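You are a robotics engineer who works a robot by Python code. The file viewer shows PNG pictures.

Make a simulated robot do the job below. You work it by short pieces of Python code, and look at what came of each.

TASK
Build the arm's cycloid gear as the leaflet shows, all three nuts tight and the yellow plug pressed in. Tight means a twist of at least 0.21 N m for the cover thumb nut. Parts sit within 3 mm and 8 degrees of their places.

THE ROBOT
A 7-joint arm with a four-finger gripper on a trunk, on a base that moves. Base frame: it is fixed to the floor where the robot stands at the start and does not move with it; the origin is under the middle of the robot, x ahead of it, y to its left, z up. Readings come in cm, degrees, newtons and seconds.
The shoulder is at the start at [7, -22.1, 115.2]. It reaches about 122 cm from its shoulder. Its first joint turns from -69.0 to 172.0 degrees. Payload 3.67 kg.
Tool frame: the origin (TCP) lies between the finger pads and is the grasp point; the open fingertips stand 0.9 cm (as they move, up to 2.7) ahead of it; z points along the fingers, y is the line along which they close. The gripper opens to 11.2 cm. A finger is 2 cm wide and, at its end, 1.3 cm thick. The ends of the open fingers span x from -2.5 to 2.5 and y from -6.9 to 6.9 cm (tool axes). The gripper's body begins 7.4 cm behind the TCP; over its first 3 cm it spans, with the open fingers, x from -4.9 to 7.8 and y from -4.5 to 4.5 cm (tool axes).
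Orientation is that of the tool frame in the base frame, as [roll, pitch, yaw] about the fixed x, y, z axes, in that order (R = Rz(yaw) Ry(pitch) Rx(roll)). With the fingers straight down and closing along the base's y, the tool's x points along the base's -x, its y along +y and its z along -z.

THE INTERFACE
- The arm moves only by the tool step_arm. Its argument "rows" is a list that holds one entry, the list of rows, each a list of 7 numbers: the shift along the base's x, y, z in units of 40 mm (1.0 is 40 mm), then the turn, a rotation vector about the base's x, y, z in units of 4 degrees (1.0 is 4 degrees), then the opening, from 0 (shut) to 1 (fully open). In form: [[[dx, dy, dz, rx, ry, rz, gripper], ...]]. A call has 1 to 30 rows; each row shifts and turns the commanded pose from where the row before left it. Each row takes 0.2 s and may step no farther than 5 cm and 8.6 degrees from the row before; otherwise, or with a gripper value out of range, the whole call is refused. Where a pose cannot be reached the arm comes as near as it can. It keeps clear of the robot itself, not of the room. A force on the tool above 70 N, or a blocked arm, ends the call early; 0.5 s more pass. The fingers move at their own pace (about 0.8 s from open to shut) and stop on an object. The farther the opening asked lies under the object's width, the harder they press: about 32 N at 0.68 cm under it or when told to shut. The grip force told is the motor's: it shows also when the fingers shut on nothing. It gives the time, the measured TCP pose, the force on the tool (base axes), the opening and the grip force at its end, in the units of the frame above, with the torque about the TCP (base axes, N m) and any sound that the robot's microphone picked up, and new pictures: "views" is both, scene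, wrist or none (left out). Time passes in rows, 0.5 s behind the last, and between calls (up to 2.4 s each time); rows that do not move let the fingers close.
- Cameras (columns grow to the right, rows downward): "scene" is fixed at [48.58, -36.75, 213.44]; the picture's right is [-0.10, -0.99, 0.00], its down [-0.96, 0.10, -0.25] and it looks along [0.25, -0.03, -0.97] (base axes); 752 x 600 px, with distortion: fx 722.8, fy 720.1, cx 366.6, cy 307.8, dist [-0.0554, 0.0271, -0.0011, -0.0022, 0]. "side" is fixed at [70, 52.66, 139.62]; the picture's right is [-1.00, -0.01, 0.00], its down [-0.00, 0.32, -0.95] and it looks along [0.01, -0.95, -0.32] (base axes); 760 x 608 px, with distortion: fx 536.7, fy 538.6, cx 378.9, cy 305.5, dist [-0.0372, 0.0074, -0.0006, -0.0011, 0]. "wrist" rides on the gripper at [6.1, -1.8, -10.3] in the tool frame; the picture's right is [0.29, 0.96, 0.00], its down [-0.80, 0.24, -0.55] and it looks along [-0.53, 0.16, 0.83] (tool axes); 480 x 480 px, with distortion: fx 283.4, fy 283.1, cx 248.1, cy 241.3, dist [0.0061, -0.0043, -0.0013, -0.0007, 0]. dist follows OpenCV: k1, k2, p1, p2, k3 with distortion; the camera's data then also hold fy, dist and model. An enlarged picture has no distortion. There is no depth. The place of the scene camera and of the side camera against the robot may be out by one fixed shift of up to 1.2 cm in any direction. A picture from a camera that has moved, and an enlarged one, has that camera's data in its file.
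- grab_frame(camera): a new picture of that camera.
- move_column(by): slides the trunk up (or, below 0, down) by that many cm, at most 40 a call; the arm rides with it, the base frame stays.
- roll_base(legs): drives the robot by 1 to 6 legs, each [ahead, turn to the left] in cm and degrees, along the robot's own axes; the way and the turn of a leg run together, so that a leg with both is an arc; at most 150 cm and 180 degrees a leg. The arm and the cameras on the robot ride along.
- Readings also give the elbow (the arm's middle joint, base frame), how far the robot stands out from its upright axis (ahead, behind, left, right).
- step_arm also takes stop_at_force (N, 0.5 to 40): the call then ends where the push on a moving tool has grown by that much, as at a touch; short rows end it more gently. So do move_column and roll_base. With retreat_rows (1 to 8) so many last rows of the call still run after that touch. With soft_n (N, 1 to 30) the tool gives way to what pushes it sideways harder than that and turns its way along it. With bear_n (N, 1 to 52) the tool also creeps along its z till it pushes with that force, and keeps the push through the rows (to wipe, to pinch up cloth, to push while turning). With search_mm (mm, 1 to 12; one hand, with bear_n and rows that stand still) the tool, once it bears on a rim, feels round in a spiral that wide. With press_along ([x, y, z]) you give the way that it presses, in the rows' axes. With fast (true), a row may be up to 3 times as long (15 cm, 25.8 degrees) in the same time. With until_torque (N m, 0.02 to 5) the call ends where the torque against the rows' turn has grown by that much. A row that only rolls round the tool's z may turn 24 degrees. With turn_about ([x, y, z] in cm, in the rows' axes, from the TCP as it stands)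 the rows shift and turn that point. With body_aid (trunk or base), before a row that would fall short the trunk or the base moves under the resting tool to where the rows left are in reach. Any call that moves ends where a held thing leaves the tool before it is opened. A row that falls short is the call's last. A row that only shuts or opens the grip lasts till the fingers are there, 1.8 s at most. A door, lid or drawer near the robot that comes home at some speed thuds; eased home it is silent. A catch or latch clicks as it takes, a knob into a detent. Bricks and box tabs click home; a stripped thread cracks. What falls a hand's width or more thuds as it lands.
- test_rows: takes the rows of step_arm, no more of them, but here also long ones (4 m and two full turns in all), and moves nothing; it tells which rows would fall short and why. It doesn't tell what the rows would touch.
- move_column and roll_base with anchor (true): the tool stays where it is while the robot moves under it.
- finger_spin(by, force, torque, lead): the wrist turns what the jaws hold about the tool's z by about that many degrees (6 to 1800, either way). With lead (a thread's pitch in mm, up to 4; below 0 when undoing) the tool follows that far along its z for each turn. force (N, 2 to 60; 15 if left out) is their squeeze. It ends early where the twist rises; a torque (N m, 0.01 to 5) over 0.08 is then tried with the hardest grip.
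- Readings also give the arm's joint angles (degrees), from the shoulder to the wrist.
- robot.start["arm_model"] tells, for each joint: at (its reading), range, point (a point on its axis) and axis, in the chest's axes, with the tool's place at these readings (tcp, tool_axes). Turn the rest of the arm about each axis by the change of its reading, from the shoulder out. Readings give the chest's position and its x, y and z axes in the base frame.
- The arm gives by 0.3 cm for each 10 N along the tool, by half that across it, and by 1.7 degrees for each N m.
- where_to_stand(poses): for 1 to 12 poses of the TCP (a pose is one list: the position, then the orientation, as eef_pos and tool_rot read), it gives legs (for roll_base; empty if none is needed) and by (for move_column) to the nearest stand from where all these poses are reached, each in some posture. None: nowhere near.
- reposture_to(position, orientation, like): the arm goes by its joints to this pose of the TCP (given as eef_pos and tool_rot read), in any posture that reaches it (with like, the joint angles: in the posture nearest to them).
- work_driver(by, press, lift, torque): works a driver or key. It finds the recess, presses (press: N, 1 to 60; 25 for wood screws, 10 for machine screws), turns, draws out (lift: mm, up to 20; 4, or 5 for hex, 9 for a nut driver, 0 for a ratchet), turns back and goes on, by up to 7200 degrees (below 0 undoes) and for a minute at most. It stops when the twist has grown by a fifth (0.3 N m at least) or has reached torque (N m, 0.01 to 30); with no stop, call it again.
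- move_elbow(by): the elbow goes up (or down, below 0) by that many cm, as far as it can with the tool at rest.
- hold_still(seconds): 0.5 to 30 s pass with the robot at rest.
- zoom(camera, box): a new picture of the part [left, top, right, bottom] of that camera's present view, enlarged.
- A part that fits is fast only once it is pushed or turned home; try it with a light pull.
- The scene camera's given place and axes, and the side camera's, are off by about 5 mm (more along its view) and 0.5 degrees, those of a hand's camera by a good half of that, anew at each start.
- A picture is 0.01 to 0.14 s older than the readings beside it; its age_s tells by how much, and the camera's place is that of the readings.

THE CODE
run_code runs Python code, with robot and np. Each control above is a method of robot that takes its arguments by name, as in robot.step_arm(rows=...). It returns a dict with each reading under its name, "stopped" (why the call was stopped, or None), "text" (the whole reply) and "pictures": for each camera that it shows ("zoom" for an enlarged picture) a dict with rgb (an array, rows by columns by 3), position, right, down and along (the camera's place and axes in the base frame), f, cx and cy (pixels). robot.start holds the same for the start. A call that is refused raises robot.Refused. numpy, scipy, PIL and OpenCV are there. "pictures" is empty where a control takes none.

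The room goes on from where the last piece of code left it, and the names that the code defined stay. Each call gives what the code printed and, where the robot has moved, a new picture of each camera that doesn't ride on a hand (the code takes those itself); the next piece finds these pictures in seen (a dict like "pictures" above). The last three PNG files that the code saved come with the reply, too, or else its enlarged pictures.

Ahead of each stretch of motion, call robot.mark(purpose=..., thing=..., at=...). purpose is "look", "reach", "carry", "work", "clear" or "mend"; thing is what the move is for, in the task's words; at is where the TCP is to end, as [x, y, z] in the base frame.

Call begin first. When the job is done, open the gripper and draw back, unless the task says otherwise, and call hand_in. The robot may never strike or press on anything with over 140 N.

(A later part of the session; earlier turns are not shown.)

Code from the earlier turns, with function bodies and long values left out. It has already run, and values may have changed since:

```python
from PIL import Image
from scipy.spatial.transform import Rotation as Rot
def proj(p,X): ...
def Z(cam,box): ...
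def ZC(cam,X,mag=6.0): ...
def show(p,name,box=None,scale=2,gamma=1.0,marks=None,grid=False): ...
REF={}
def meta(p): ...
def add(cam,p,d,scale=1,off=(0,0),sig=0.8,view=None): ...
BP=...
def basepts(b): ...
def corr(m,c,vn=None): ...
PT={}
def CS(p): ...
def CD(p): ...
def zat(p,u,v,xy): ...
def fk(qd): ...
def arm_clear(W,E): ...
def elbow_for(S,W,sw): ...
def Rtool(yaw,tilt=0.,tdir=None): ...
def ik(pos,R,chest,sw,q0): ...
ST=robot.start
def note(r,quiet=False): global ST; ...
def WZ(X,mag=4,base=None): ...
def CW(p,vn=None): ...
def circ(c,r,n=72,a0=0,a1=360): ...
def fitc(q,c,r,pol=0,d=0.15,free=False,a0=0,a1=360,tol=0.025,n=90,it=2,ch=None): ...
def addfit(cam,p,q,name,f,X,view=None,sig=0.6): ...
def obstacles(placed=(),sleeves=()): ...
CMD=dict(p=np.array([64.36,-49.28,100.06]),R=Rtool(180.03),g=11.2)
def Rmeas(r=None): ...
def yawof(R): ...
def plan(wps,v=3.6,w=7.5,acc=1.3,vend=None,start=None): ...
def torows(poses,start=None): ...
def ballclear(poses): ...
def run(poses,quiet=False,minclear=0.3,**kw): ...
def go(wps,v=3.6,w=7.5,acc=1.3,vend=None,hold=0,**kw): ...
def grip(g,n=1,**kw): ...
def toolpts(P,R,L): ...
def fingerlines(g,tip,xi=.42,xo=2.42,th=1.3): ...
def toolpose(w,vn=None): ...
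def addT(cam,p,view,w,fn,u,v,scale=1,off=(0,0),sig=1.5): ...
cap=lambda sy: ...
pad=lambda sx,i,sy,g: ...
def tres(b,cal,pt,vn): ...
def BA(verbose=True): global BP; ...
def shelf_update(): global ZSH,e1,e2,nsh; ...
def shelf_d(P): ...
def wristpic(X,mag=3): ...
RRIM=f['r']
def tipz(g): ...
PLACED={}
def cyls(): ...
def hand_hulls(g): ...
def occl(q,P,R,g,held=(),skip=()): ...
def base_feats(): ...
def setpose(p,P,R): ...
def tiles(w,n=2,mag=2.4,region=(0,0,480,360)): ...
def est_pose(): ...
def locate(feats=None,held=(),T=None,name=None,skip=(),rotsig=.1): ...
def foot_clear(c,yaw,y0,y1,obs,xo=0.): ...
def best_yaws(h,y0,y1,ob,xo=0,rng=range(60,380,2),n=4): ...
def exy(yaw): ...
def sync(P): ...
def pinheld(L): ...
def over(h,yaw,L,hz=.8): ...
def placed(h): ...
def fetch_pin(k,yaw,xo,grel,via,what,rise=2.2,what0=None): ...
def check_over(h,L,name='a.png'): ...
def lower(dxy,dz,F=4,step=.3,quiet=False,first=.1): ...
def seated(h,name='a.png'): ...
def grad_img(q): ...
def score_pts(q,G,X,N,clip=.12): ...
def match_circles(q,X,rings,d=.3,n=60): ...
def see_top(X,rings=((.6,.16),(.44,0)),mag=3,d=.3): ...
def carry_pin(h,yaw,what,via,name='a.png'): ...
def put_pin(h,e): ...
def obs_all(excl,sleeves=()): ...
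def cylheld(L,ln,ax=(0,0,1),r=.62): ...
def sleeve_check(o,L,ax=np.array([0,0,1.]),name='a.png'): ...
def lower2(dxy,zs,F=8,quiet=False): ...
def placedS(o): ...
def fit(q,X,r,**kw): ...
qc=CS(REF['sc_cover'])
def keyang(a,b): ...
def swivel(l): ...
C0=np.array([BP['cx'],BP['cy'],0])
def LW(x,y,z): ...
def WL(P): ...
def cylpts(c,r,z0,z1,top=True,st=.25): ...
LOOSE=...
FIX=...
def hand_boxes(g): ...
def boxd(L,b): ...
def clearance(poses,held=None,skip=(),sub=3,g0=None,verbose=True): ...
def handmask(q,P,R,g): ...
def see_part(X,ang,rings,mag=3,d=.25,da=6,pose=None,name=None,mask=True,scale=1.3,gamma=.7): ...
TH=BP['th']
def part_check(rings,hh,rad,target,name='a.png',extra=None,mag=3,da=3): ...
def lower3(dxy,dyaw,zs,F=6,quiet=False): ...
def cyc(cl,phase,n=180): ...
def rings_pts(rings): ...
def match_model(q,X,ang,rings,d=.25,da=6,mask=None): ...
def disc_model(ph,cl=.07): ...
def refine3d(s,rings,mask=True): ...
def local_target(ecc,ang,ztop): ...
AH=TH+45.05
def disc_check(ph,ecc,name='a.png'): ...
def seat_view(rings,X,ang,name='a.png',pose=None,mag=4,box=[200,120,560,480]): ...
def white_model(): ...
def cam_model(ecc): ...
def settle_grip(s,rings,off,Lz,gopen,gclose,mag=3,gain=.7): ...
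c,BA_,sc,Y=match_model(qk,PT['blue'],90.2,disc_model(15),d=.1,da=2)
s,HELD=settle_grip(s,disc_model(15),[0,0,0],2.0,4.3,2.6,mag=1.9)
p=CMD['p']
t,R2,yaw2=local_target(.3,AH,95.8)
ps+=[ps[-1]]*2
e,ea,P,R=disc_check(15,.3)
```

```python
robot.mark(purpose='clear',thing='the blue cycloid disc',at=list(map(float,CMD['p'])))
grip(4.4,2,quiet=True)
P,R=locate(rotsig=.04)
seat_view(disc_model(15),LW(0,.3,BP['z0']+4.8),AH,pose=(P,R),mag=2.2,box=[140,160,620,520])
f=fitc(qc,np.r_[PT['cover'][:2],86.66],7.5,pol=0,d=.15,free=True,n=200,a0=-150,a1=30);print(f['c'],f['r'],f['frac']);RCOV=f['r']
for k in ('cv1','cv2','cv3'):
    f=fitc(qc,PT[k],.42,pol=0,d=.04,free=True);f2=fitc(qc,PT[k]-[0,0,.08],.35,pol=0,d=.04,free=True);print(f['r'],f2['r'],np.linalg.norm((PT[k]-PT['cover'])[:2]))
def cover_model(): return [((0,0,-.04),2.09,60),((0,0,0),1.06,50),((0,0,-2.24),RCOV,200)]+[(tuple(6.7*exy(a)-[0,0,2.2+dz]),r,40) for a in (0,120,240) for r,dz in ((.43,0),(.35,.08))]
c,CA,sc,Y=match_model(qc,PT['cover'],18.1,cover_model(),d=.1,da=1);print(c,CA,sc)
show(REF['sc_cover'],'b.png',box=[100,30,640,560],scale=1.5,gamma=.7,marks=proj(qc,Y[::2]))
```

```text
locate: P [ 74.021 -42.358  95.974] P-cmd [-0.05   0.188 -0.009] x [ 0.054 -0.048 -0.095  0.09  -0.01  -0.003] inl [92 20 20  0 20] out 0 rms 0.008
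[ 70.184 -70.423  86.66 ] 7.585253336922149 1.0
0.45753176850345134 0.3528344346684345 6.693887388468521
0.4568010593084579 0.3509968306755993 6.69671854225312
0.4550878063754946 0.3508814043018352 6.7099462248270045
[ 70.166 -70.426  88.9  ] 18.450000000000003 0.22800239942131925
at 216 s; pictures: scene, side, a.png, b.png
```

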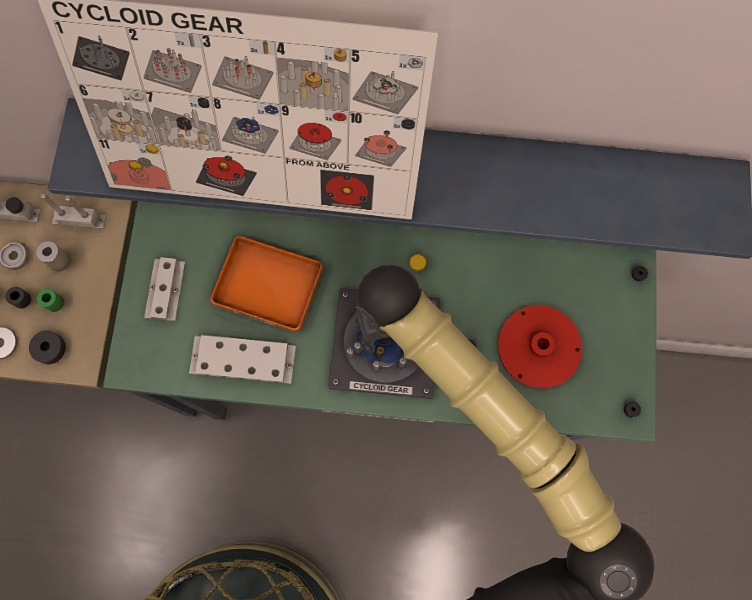

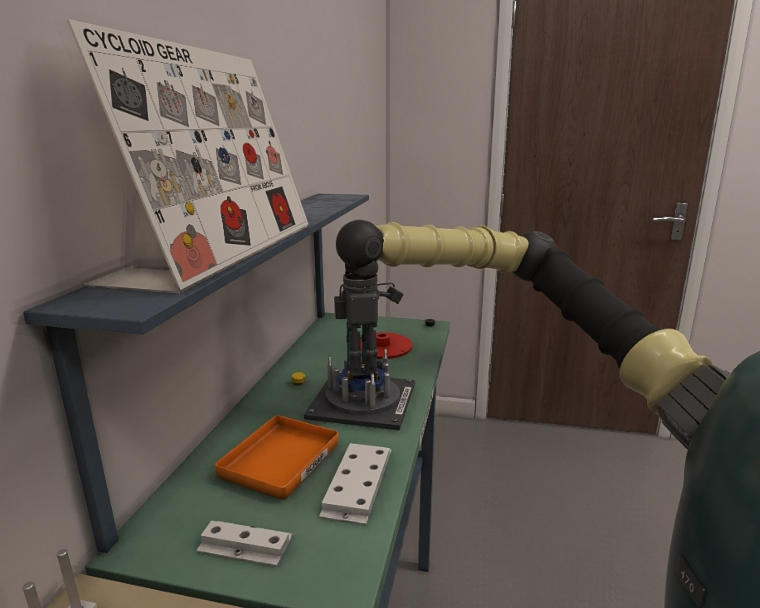

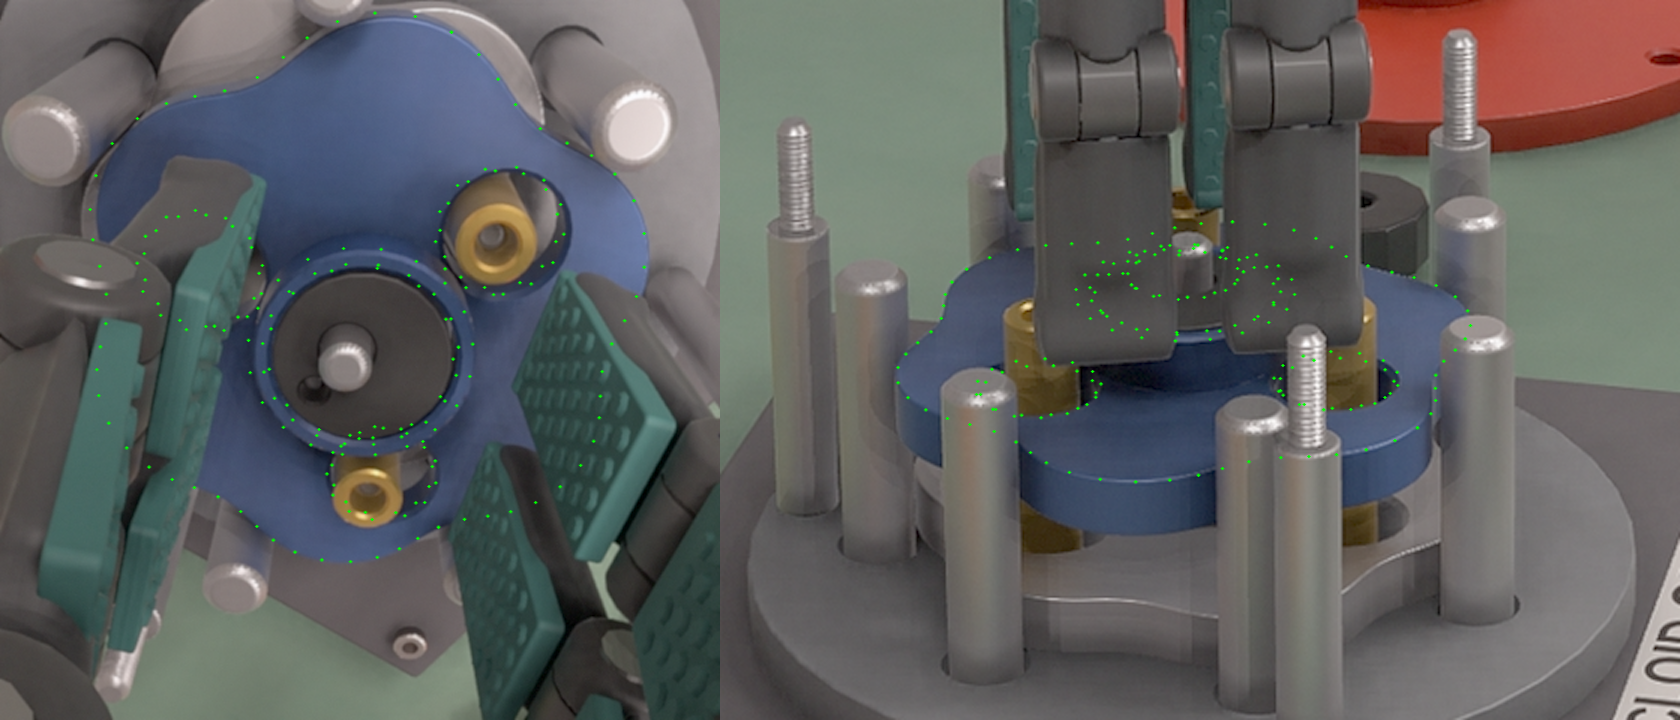

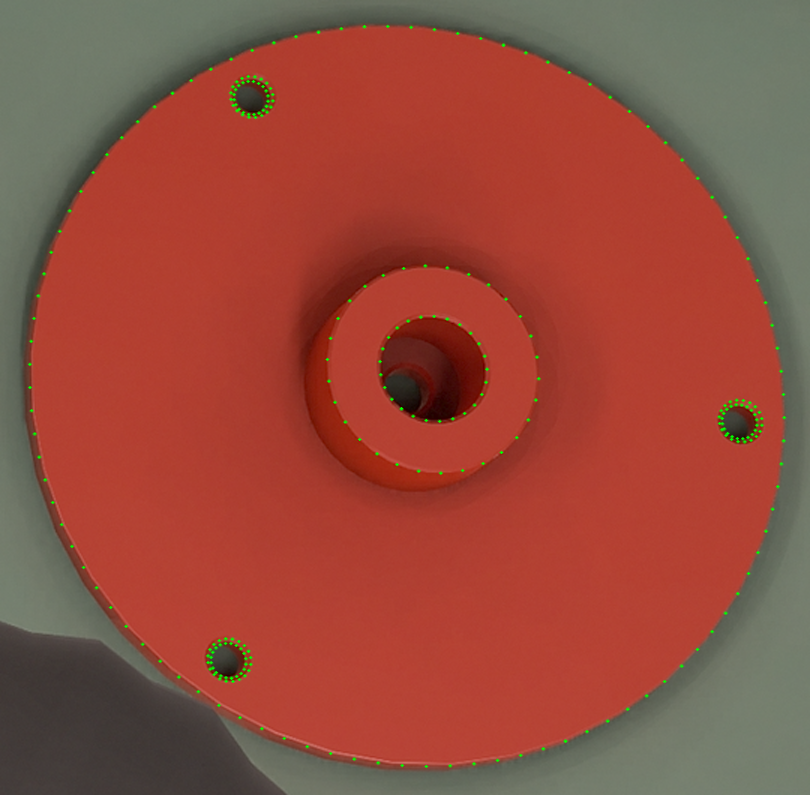

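```python
def cover_model(): return [((0,0,-.04),2.09,60),((0,0,0),1.06,50),((0,0,-2.24),RCOV,200)]+[(tuple(6.7*exy(a)-[0,0,2.2+dz]),r,40) for a in (0,120,240) for r,dz in ((.455,0),(.35,.1))]
sync((P+CMD['p'])/2)
p=CMD['p'];R1=Rtool(198);t=np.r_[c[:2],92.2]
ps=plan([(p+[0,-.3,2.5],None,4.4),(LW(.6,-8,98.8),Rtool(191),5.6),(LW(1.8,-23,96.3),R1),(t+[0,.3,1.3],),(t,)],v=3.4,vend=.6);ps+=[ps[-1]]
clearance(ps)
robot.mark(purpose='reach',thing='the red cover',at=list(map(float,t-[0,0,2.1])))
run(ps,quiet=True)
s=see_part(c,18.2,cover_model(),mag=1.25,da=1,d=.35)
s,HELD=settle_grip(s,cover_model(),[0,0,0],1.2,5.0,3.2,mag=1.25);print(HELD)
show(s['W'],'a.png',scale=2,gamma=.7,marks=proj(s['q'],s['Y'][::2]))
```

```text
n 14 ball 3.70 hand [] held []
seen [ 0.049 -0.029  0.   ] ang 18.17 (-0.03) score 0.229 in tool [ 0.024 -0.054  3.259] rel yaw -179.85
refined L [ 0.03  -0.051  3.219] ang 18.13 score 0.229
seen [-0.039  0.12   0.   ] ang 18.17 (0.00) score 0.206 in tool [-0.097  0.197  1.23 ] rel yaw -179.79
refined L [-0.073  0.184  1.072] ang 18.21 score 0.227
trim [0.022 0.207 0.05 ]
t 222.2 pos [70.07, -70.4, 90.11] rot [-180.0, 0.0, -162.1] F [-0.8, -1.6, 3.2] T [-0.06, -0.03, 0.01] gap 3.96 gf 31.1 elb [24.24, -73.57, 99.65] j [136.9, 84.1, 58.7, 93.8, -84.7, -105.3, -8.9] stop None
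    ['mean force: [0.39, -0.76, 1.81]', "joints allow a turn about the tool's z of: [180.0, -160.0]"]
    meas-cmd [-0.089 -0.078 -0.051] [-0.  -0.  -0.1]
seen [-0.069 -0.129  0.   ] ang 18.33 (0.17) score 0.230 in tool [ 0.008 -0.02   1.149] rel yaw -179.68
refined L [-0.005 -0.018  1.203] ang 18.40 score 0.233
{'L': array([ 0.001, -0.019,  1.176]), 'rel': np.float64(-179.6443888358944)}
at 222 s; pictures: scene, side, a.png
```

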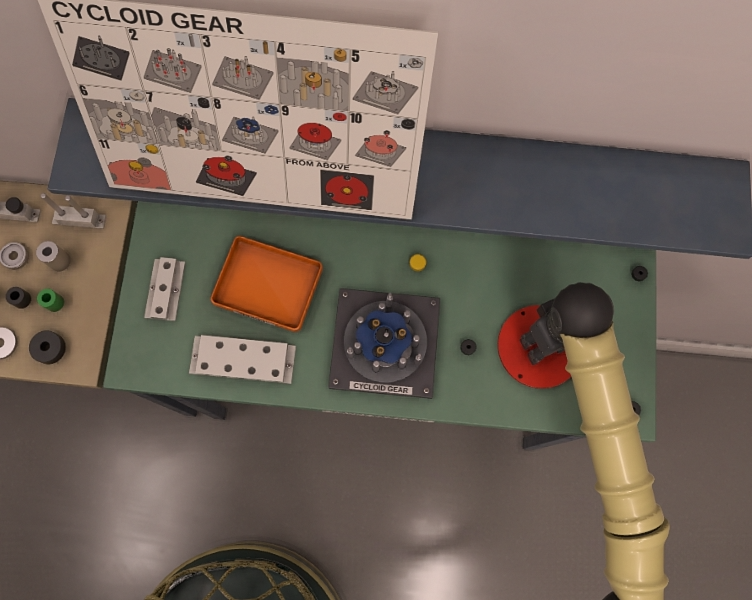

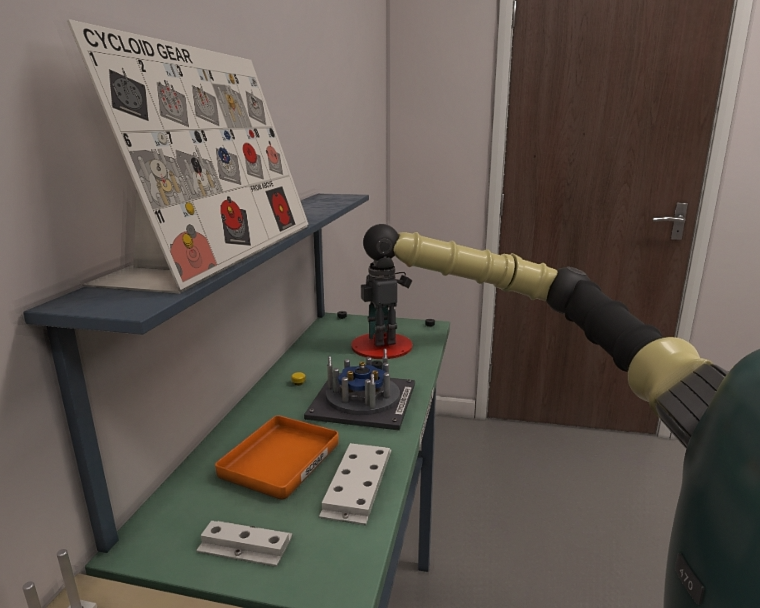

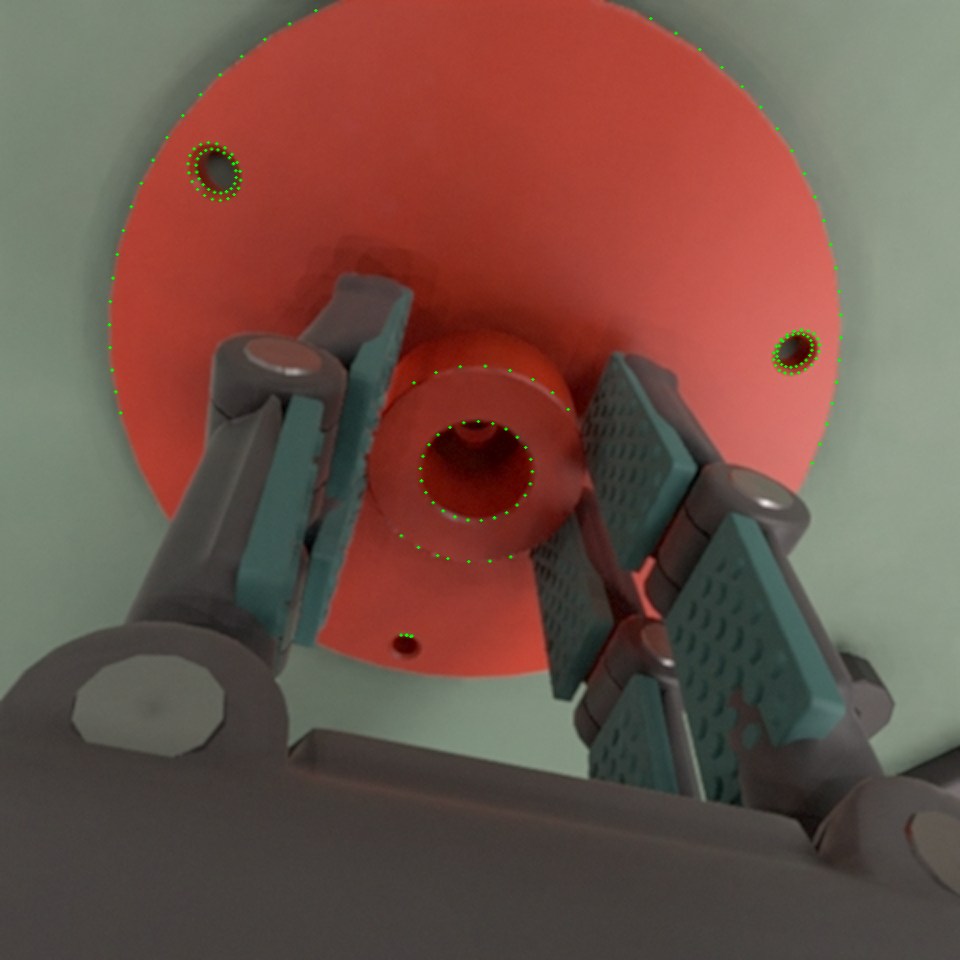

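```python
sync((s['P']+CMD['p'])/2)
t,R2,yaw2=local_target(0,TH,98.7);print(t,yaw2);p=CMD['p']
ps=plan([(p+[0,0,1.3],),(p+[.3,2.5,6.5],Rtool(193)),(LW(.6,-15,101.3),Rtool(180)),(t+[0,-2.5,1.5],R2),(t+[0,0,.7],),(t,)],v=2.8,acc=.8,vend=.4);ps+=[ps[-1]]*2
cl=clearance(ps,held=(HELD['L']+[0,0,2.2],7.6,.8),skip=('cover',),g0=4);assert min(cl)>.4
robot.mark(purpose='carry',thing='the red cover',at=list(map(float,t-[0,0,2.45])))
run(ps);LOOSE.pop('cover')
from scipy.optimize import minimize
def fixed_fit(X,ang,models,mag=5,free=(1,1,1,1),name='a.png',d=.3):
    """models: dict cam -> (points, normals) in the part's frame; joint fit in scene and side"""
    Q={'scene':CS(ZC('scene',np.array(X)-[0,0,2],mag)),'side':CD(ZC('side',np.array(X)-[0,0,2],mag+1))};G={k:grad_img(q) for k,q in Q.items()}
    def place(x,k):
        Rz=Rot.from_euler('z',ang+x[3]*8,degrees=True).as_matrix();return models[k][0]@Rz.T+np.array(X)+x[:3],models[k][1]@Rz.T
    f=lambda x:-sum(score_pts(Q[k],G[k],*place(x*free,k),clip=.25).mean() for k in Q)
    gx=np.arange(-d,d+.01,.05);x0=min((np.array([a,b,c,0]) for a in gx for b in gx for c in gx[2:-2]),key=f)
    r=minimize(f,x0,method='Nelder-Mead',options=dict(initial_simplex=x0+np.vstack([np.zeros(4),np.eye(4)*.03]),xatol=1e-3,fatol=1e-5));x=r.x*free
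    if name: Image.fromarray(np.hstack([show(Q[k],None,box=[40,0,720,599],scale=1.3,gamma=.7,marks=proj(Q[k],place(x,k)[0][::2])) for k in Q])).save(name)
    return np.array(X)+x[:3],ang+x[3]*8,-r.fun
def cover_models():
    holes=[(tuple(6.7*exy(a)-[0,0,2.2+dz]),r,40) for a in (0,120,240) for r,dz in ((.455,0),(.35,.1))]
    a=np.radians(np.linspace(20,180,80));low=(np.c_[7.6*np.cos(a),7.6*np.sin(a),0*a-2.96],np.c_[np.cos(a),np.sin(a),0*a])
    return {'scene':rings_pts([((0,0,-2.24),RCOV,200)]+holes),'side':rings_pts([((0,0,-2.24),RCOV,200),low]+holes)}
w,P0,R0=est_pose();X0=P0+R0@HELD['L']
c,a,sc=fixed_fit(X0,yawof(R0)+HELD['rel'],cover_models());print('cover - target',c-LW(0,0,0),'ang',(a-TH+180)%360-180,'by readings',X0-LW(0,0,0),(yawof(R0)+HELD['rel']-TH+180)%360-180,sc)
```

```text
[ 73.878 -42.791  99.876] 167.77811279444063
n 19 ball 3.70 hand [] held [(16, 0.57, 'post5'), (17, 0.57, 'post5'), (18, 0.57, 'post5')]
t 226.7 pos [73.8, -42.73, 99.86] rot [-179.9, 0.1, 167.5] F [-0.1, -0.2, -4.5] T [0.01, 0.01, 0.02] gap 3.96 gf 31.2 elb [34.79, -68.6, 110.42] j [134.3, 66.6, 66.3, 105.9, -69.2, -102.1, 50.3] stop None
    ['mean force: [0.08, 0.03, -4.73]', "joints allow a turn about the tool's z of: [120.0, -220.0]"]
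    meas-cmd [-0.078  0.061 -0.016] [-0.119 -0.076 -0.278]
cover - target [-0.034 -0.001 98.645] ang -0.4501720949985497 by readings [-0.126  0.06  98.711] -0.25505211185813437 0.26811485253063383
at 227 s; pictures: scene, side, a.png
```

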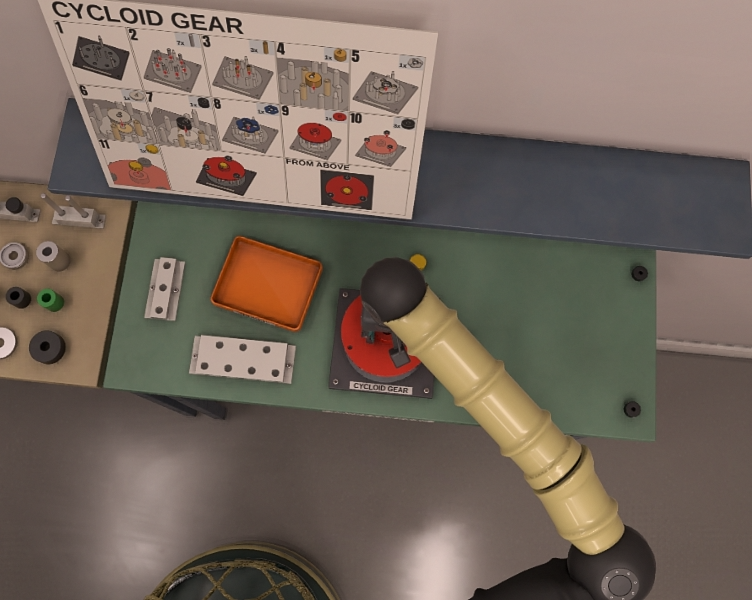

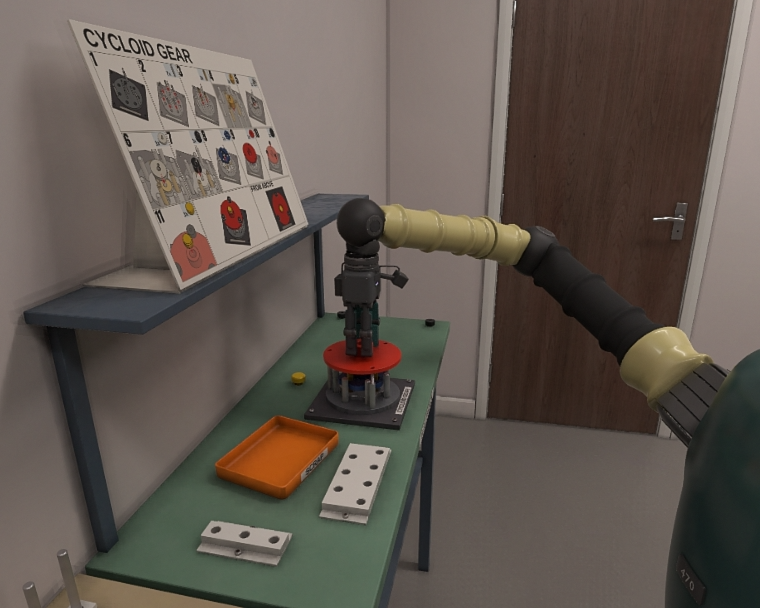

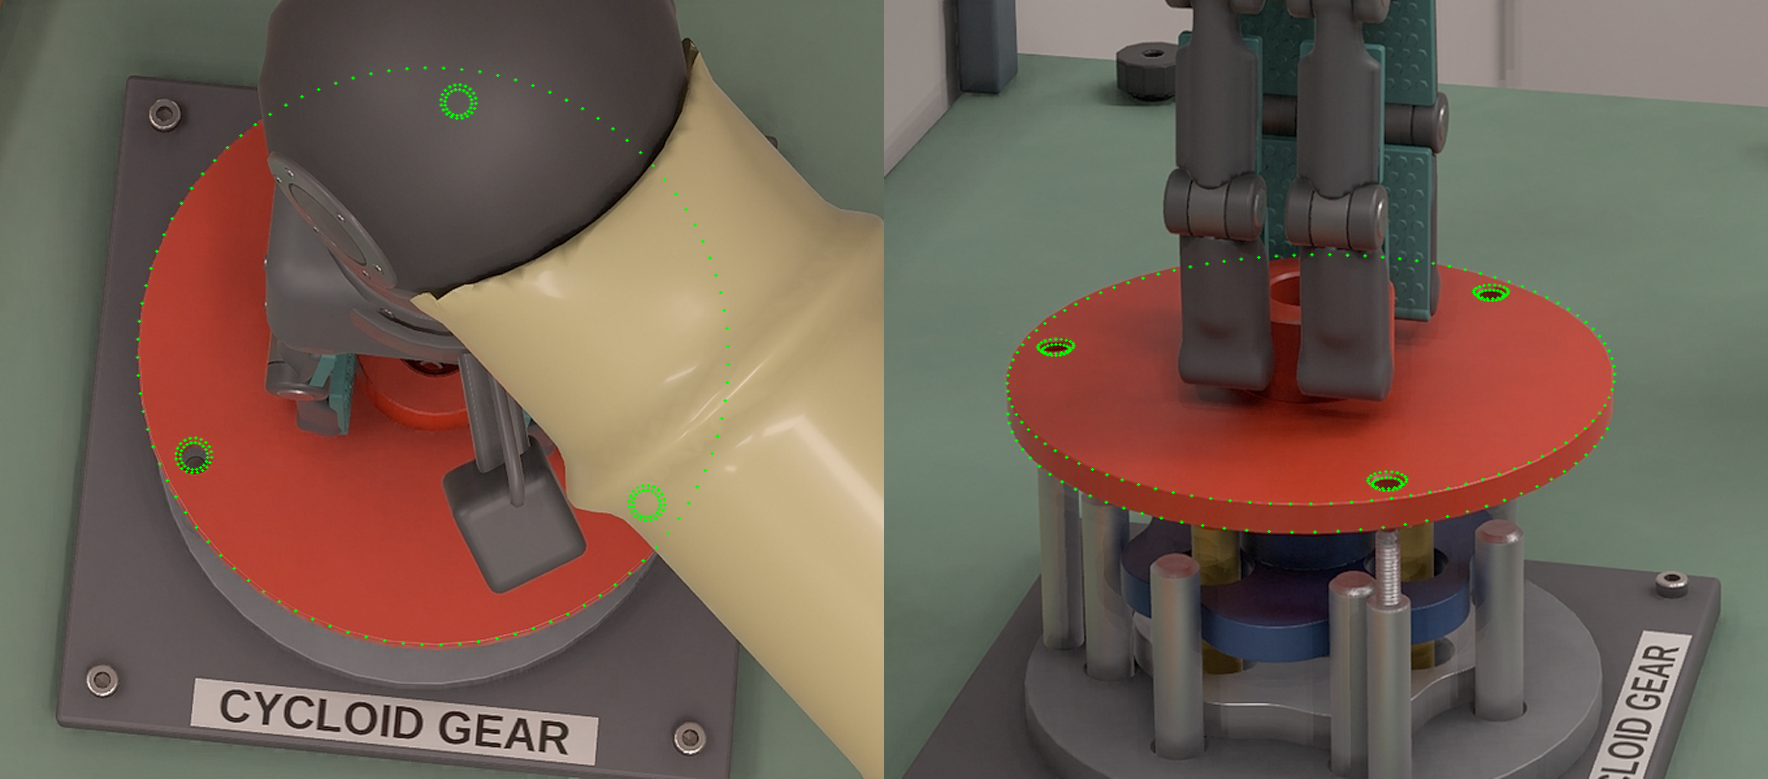

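```python
r=lower3([.03,0],.35,[.15,.35,.5,.65,.8,1.0,1.3,1.6,1.85,2.05,2.25,2.4,2.55,2.7],F=12)
w,P0,R0=est_pose();X0=P0+R0@HELD['L']
c,a,sc=fixed_fit(X0,yawof(R0)+HELD['rel'],cover_models());print('cover - target',c-LW(0,0,0),'ang',(a-TH+180)%360-180,sc)
```

```text
t 229.8 pos [73.9, -42.67, 97.47] rot [179.9, 0.2, 168.0] F [1.2, -0.8, 1.3] T [0.0, 0.0, 0.01] gap 3.96 gf 30.8 elb [34.46, -69.02, 109.76] j [133.5, 67.3, 65.0, 107.3, -70.3, -100.1, 50.1] stop None
    ["joints allow a turn about the tool's z of: [120.0, -220.0]"]
    meas-cmd [-0.008  0.121  0.294] [ 0.056 -0.216 -0.128]
cover - target [ 0.001  0.109 96.289] ang 0.054488052564352074 0.27369724635168774
at 230 s; pictures: scene, side, a.png
```

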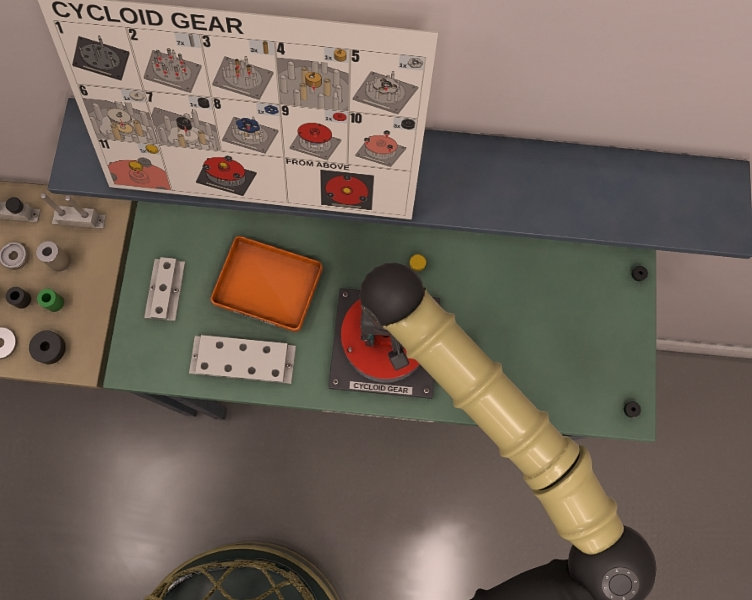

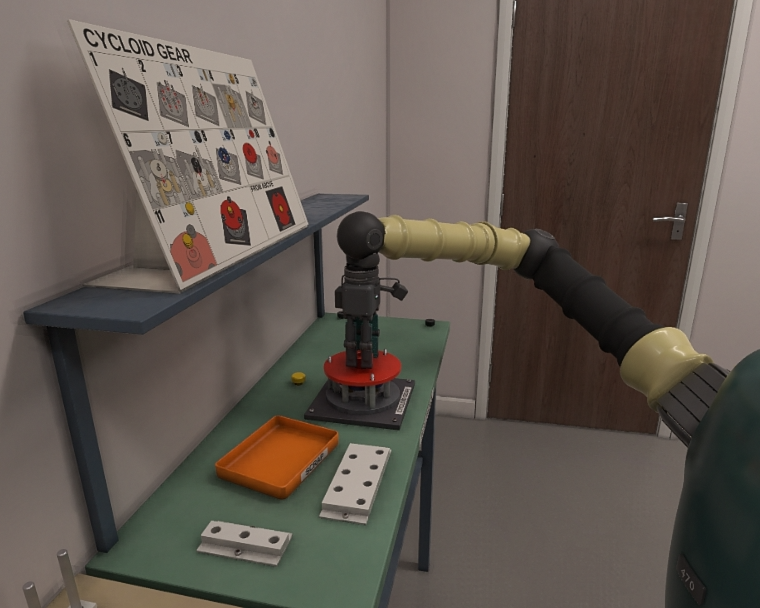

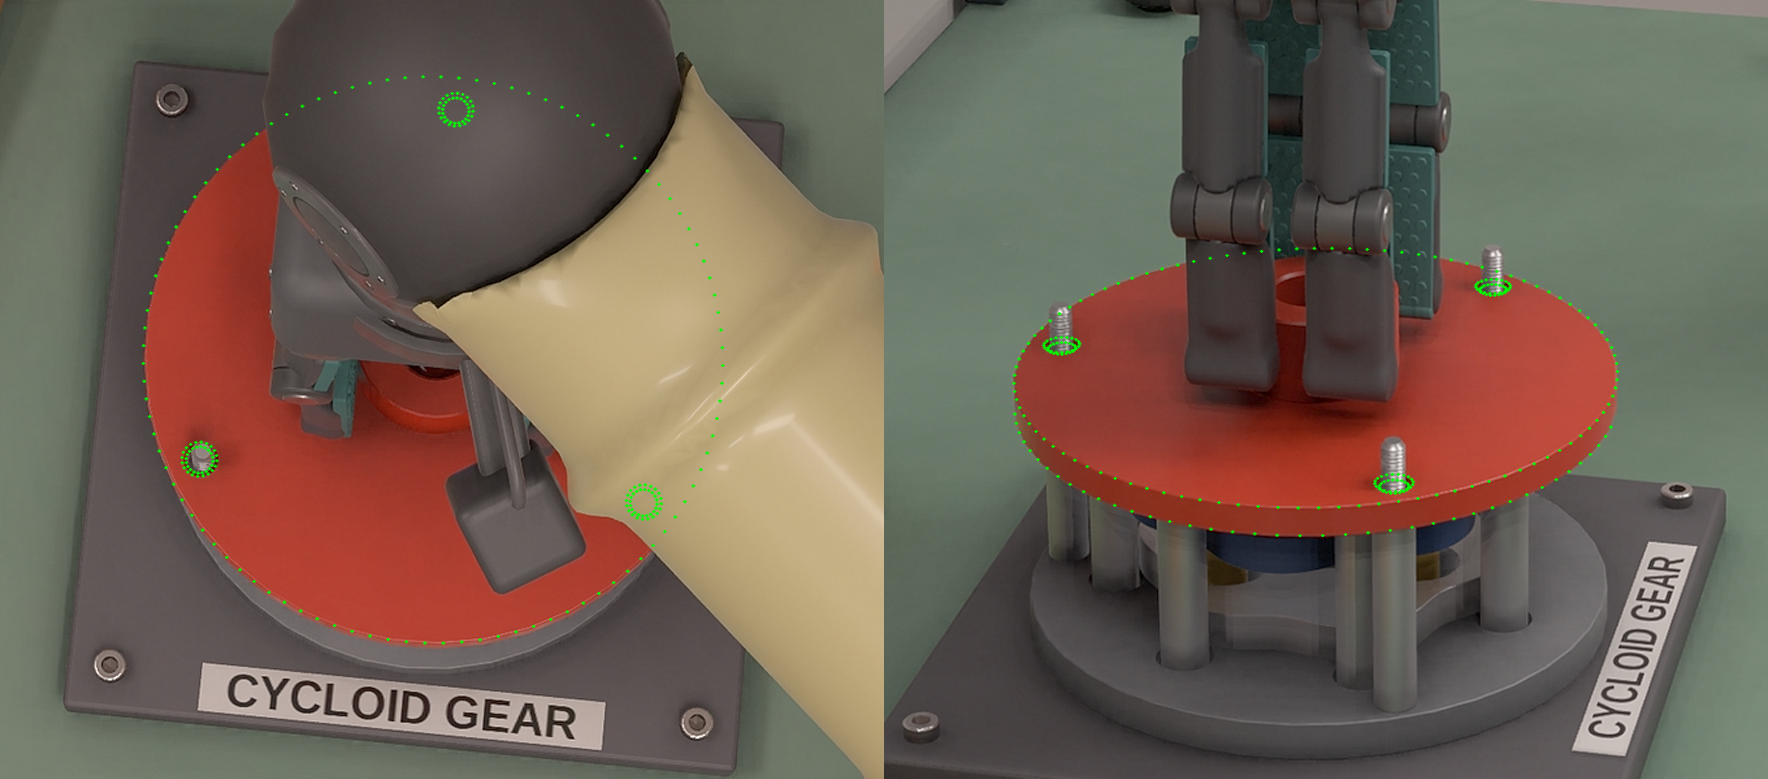

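```python
ZCOV=c[2]-2.2
PLACED['cover']=(C0[:2],7.6,ZCOV-.8,ZCOV);PLACED['hub']=(C0[:2],2.1,ZCOV,ZCOV+2.2)
FIX['covertop']=cylpts(C0,7.6,ZCOV-.8,ZCOV);FIX['hubtop']=cylpts(C0,2.1,ZCOV,ZCOV+2.2)
robot.mark(purpose='clear',thing='the red cover',at=list(map(float,CMD['p']+[0,0,3])))
grip(5.0,1,quiet=True);CMD['p']=CMD['p']+[0,.08,.08]
p=CMD['p'];R1=Rtool(250);t=np.r_[PT['nutC'][:2],90.8]
ps=plan([(p+[0,0,2.3],None,5.0),(LW(.2,-6.5,100),Rtool(190),4.2),(LW(.5,-13.5,98.2),Rtool(220)),(t+[0,0,2.5],R1),(t,)],v=3.2,w=8.4,vend=.6);ps+=[ps[-1]]
cl=clearance(ps);assert cl[0]>.3
robot.mark(purpose='reach',thing='the first thumb nut',at=list(map(float,t-[0,0,1.65])))
run(ps,quiet=True)
def poly(R,n,z,k=8):
    V=circ([0,0,z],R,n);Y=[];N=[]
    for i in range(n):
        a,b=V[i],V[(i+1)%n];nn=(a+b)*[1,1,0];nn/=np.linalg.norm(nn)
        for u in np.linspace(.12,.88,k): Y.append(a+(b-a)*u);N.append(nn)
    return np.array(Y),np.array(N)
def nut_model(R=1.42): return [poly(R,12,-.07),((0,0,0),.38,40)]
s=see_part(PT['nutC'],0,nut_model(),mag=4,da=15,d=.3,name='a.png',scale=2,gamma=.45)
```

```text
n 15 ball 4.95 hand [(0, 0.35, 'hubtop'), (1, 0.19, 'hubtop')] held []
Traceback (most recent call last):
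  File "code83", line 9, in <module>
    cl=clearance(ps);assert cl[0]>.3
                            ^^^^^^^^
AssertionError
at 231 s; pictures: scene, side
```

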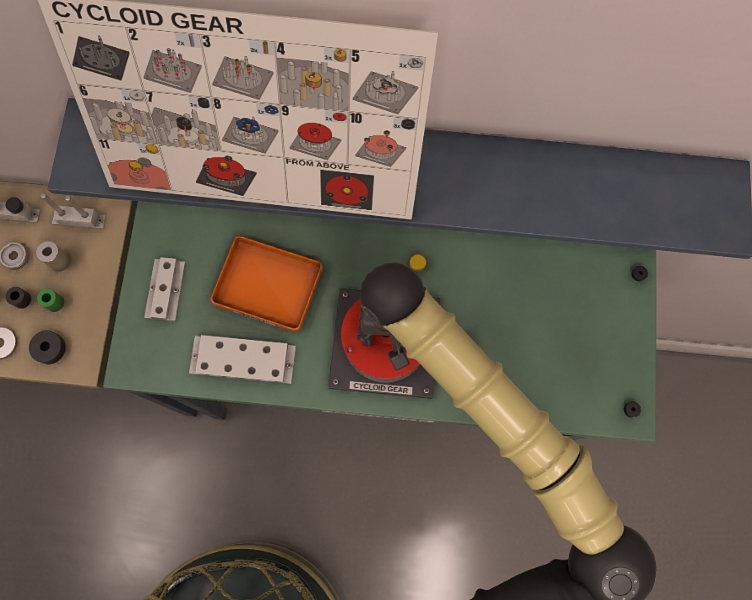

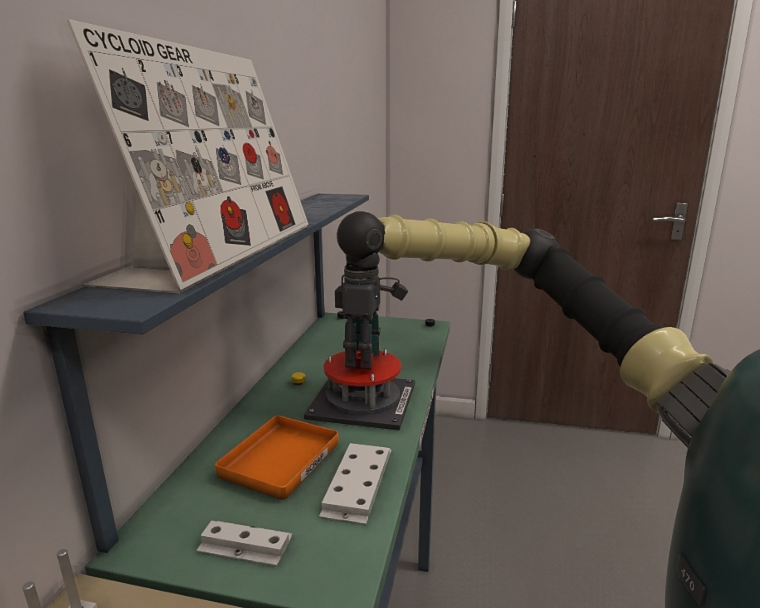

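```python
ps=plan([(p+[0,0,2.9],None,5.0),(LW(.2,-6.5,100.5),Rtool(190),4.2),(LW(.5,-13.5,98.2),Rtool(220)),(t+[0,0,2.5],R1),(t,)],v=3.2,w=8.4,vend=.6);ps+=[ps[-1]]
cl=clearance(ps);assert cl[0]>.3
robot.mark(purpose='reach',thing='the first thumb nut',at=list(map(float,t-[0,0,1.65])))
run(ps,quiet=True)
def poly(R,n,z,k=8):
    V=circ([0,0,z],R,n);Y=[];N=[]
    for i in range(n):
        a,b=V[i],V[(i+1)%n];nn=(a+b)*[1,1,0];nn/=np.linalg.norm(nn)
        for u in np.linspace(.12,.88,k): Y.append(a+(b-a)*u);N.append(nn)
    return np.array(Y),np.array(N)
def nut_model(R=1.42): return [poly(R,12,-.07),((0,0,0),.38,40)]
s=see_part(PT['nutC'],0,nut_model(),mag=4,da=15,d=.3,name='a.png',scale=2,gamma=.45)
```

```text
n 16 ball 4.95 hand [(0, 0.35, 'hubtop'), (1, 0.32, 'hubtop')] held []
seen [ 0.099 -0.096  0.   ] ang 8.75 (8.75) score 0.155 in tool [-0.001 -0.049  3.202] rel yaw -241.09
at 234 s; pictures: scene, side, a.png
```

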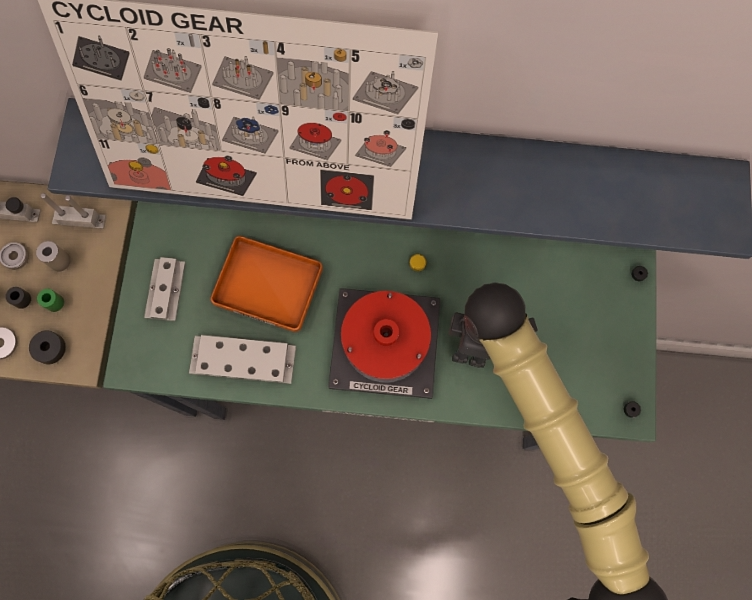

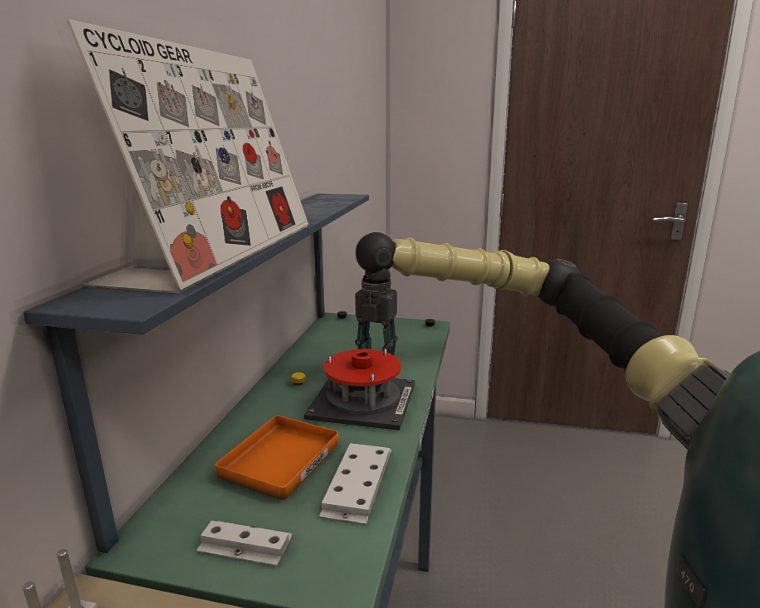

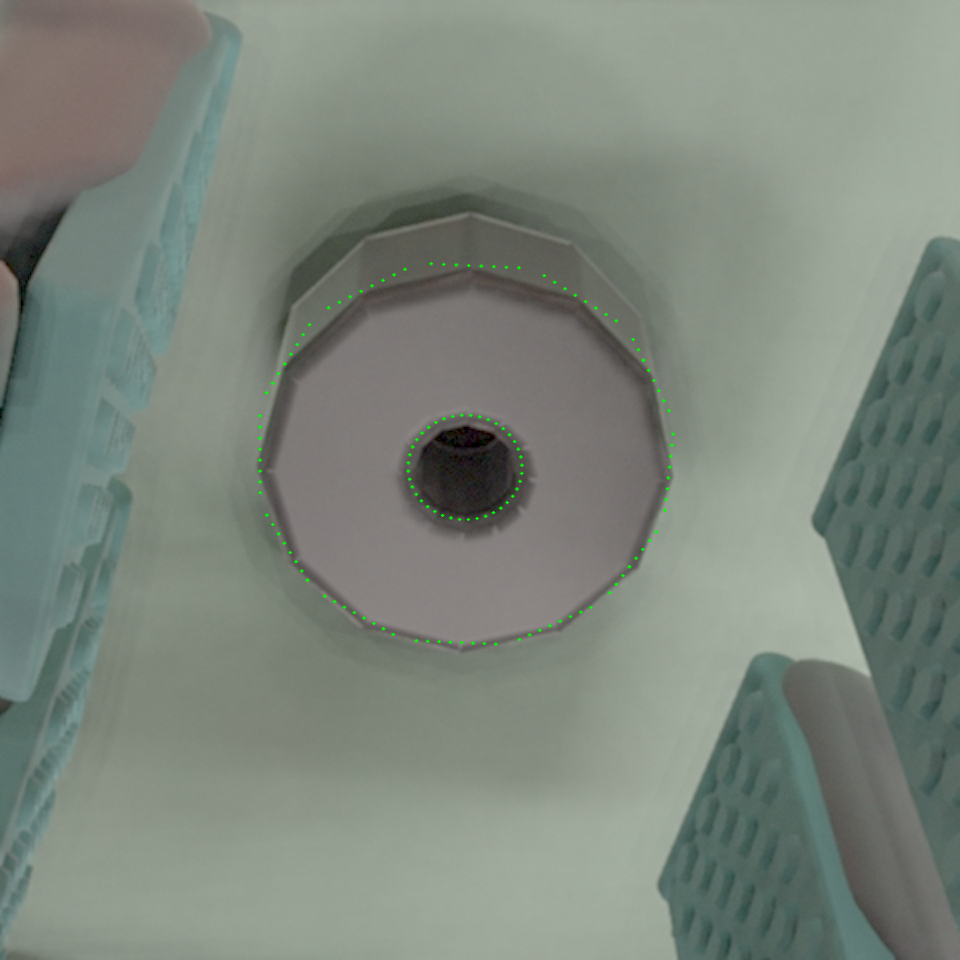

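```python
def nut_model(): return [poly(1.40,12,-.07),poly(1.33,12,0),((0,0,0),.46,30),((0,0,-.13),.325,40)]
s=see_part(s['c'],-5,nut_model(),mag=4,da=8,d=.15)
s,HELD=settle_grip(s,nut_model(),[0,0,0],1.68,3.5,2.15,mag=4);print(HELD)
show(s['W'],'b.png',scale=1.2,gamma=.5,marks=proj(s['q'],s['Y']))
sync((s['P']+CMD['p'])/2);p=CMD['p']
def nut_target(st,R2,hz=.5): return PT[st]+[0,0,hz+1.6]-R2@HELD['L']
R2=Rtool(340);t=nut_target('sR',R2)
ps=plan([(p+[0,0,1.5],),(p+[-.5,.5,6.5],Rtool(270)),(LW(-2.2,-11,100),Rtool(312)),(t+[0,-.6,1.2],R2),(t,)],v=2.8,w=8.4,acc=.9,vend=.5);ps+=[ps[-1]]*2
cl=clearance(ps,held=(HELD['L'],1.4,1.6),skip=('nutC',),g0=2.6);assert min(cl)>.3
robot.mark(purpose='carry',thing='the first thumb nut',at=list(map(float,t-[0,0,.7])))
run(ps);LOOSE.pop('nutC')
def cover_feats():
    return [(np.r_[C0[:2]+COFF,ZCOV-.04],RCOV,0,240),(np.r_[C0[:2],BP['z0']],RRIM,-1,200)]+[(PT[k],.21,1,20) for k in ('bFL','bNL','bNR','bFR')]
COFF=np.array([0,.04])
def nut_check(st,name='a.png'):
    P,R=locate(feats=cover_feats()[1:],held=cylheld(HELD['L'],1.6,r=1.5),rotsig=.04)
    s=see_part(P+R@HELD['L'],yawof(R)+HELD['rel'],nut_model(),pose=(P,R),d=.12,da=3,mag=4)
    e=s['c']-PT[st]-[0,0,1.6];print('nut bottom - stud top',e)
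    Sd=ZC('side',s['c']-[0,0,1.5]);qd=CD(Sd)
    Y=np.vstack([circ(s['c']-[0,0,.07],1.38,36),circ(s['c']-[0,0,1.15],1.38,36),circ(PT[st]-[0,0,.12],.3,10)])
    Image.fromarray(np.hstack([show(s['W'],None,scale=1.5,gamma=.55,marks=proj(s['q'],np.vstack([s['Y'][::2],circ(PT[st],.2,12)]))),show(Sd,None,box=[260,180,500,420],scale=3,gamma=.55,marks=proj(qd,Y))])).save(name)
    return e,s
e,s=nut_check('sR')
```

```text
seen [-0.01   0.084  0.   ] ang -4.33 (0.67) score 0.185 in tool [-0.076 -0.011  3.202] rel yaw -254.18
refined L [-0.082 -0.008  3.221] ang -4.33 score 0.186
seen [-0.016  0.046  0.   ] ang -3.03 (1.30) score 0.196 in tool [-0.045  0.022  1.733] rel yaw -252.87
refined L [-0.023  0.018  1.694] ang -3.06 score 0.199
trim [-0.007  0.039 -0.033]
t 236.1 pos [71.31, -57.35, 89.33] rot [179.9, 0.0, -110.2] F [-1.2, -0.4, 1.6] T [-0.05, -0.03, -0.02] gap 2.59 gf 15.9 elb [26.83, -73.08, 101.18] j [130.9, 80.3, 63.0, 104.7, -80.3, -101.4, -46.1] stop None
    ['mean force: [-0.4, -0.43, 0.66]', "joints allow a turn about the tool's z of: [210.0, -120.0]"]
    meas-cmd [-0.068  0.059  0.061] [ 0.034  0.094 -0.2  ]
seen [-0.131  0.     0.   ] ang -4.73 (-1.70) score 0.182 in tool [-0.01   0.036  1.796] rel yaw -254.51
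refined L [-0.01   0.033  1.796] ang -4.96 score 0.180
{'L': array([-0.01 ,  0.035,  1.796]), 'rel': np.float64(-254.6255010169237)}
n 17 ball 5.58 hand [] held [(14, 0.5, 'post5'), (15, 0.5, 'post5'), (16, 0.5, 'post5')]
t 239.6 pos [69.5, -47.68, 99.1] rot [-179.9, 0.1, -20.3] F [-0.8, 0.0, -0.3] T [0.01, 0.01, 0.04] gap 2.55 gf 15.8 elb [30.63, -71.56, 105.78] j [132.1, 74.3, 71.6, 109.1, -72.0, -107.3, -124.0] stop None
    ['mean force: [-0.26, 0.26, -0.98]', "joints allow a turn about the tool's z of: [300.0, -40.0]"]
    meas-cmd [0.077 0.088 0.074] [ 0.128  0.059 -0.3  ]
Traceback (most recent call last):
  File "code85", line 24, in <module>
    e,s=nut_check('sR')
        ~~~~~~~~~^^^^^^
  File "code85", line 17, in nut_check
    P,R=locate(feats=cover_feats()[1:],held=cylheld(HELD['L'],1.6,r=1.5),rotsig=.04)
        ~~~~~~^^^^^^^^^^^^^^^^^^^^^^^^^^^^^^^^^^^^^^^^^^^^^^^^^^^^^^^^^^^^^^^^^^^^^^
  File "code26", line 72, in locate
    e=s.fun[:-6]*.03;ids=np.concatenate([fid[m[1]] for m in M]);inl=np.abs(e)<.03
                         ~~~~~~~~~~~~~~^^^^^^^^^^^^^^^^^^^^^^^^
ValueError: need at least one array to concatenate
at 240 s; pictures: scene, side, b.png
```

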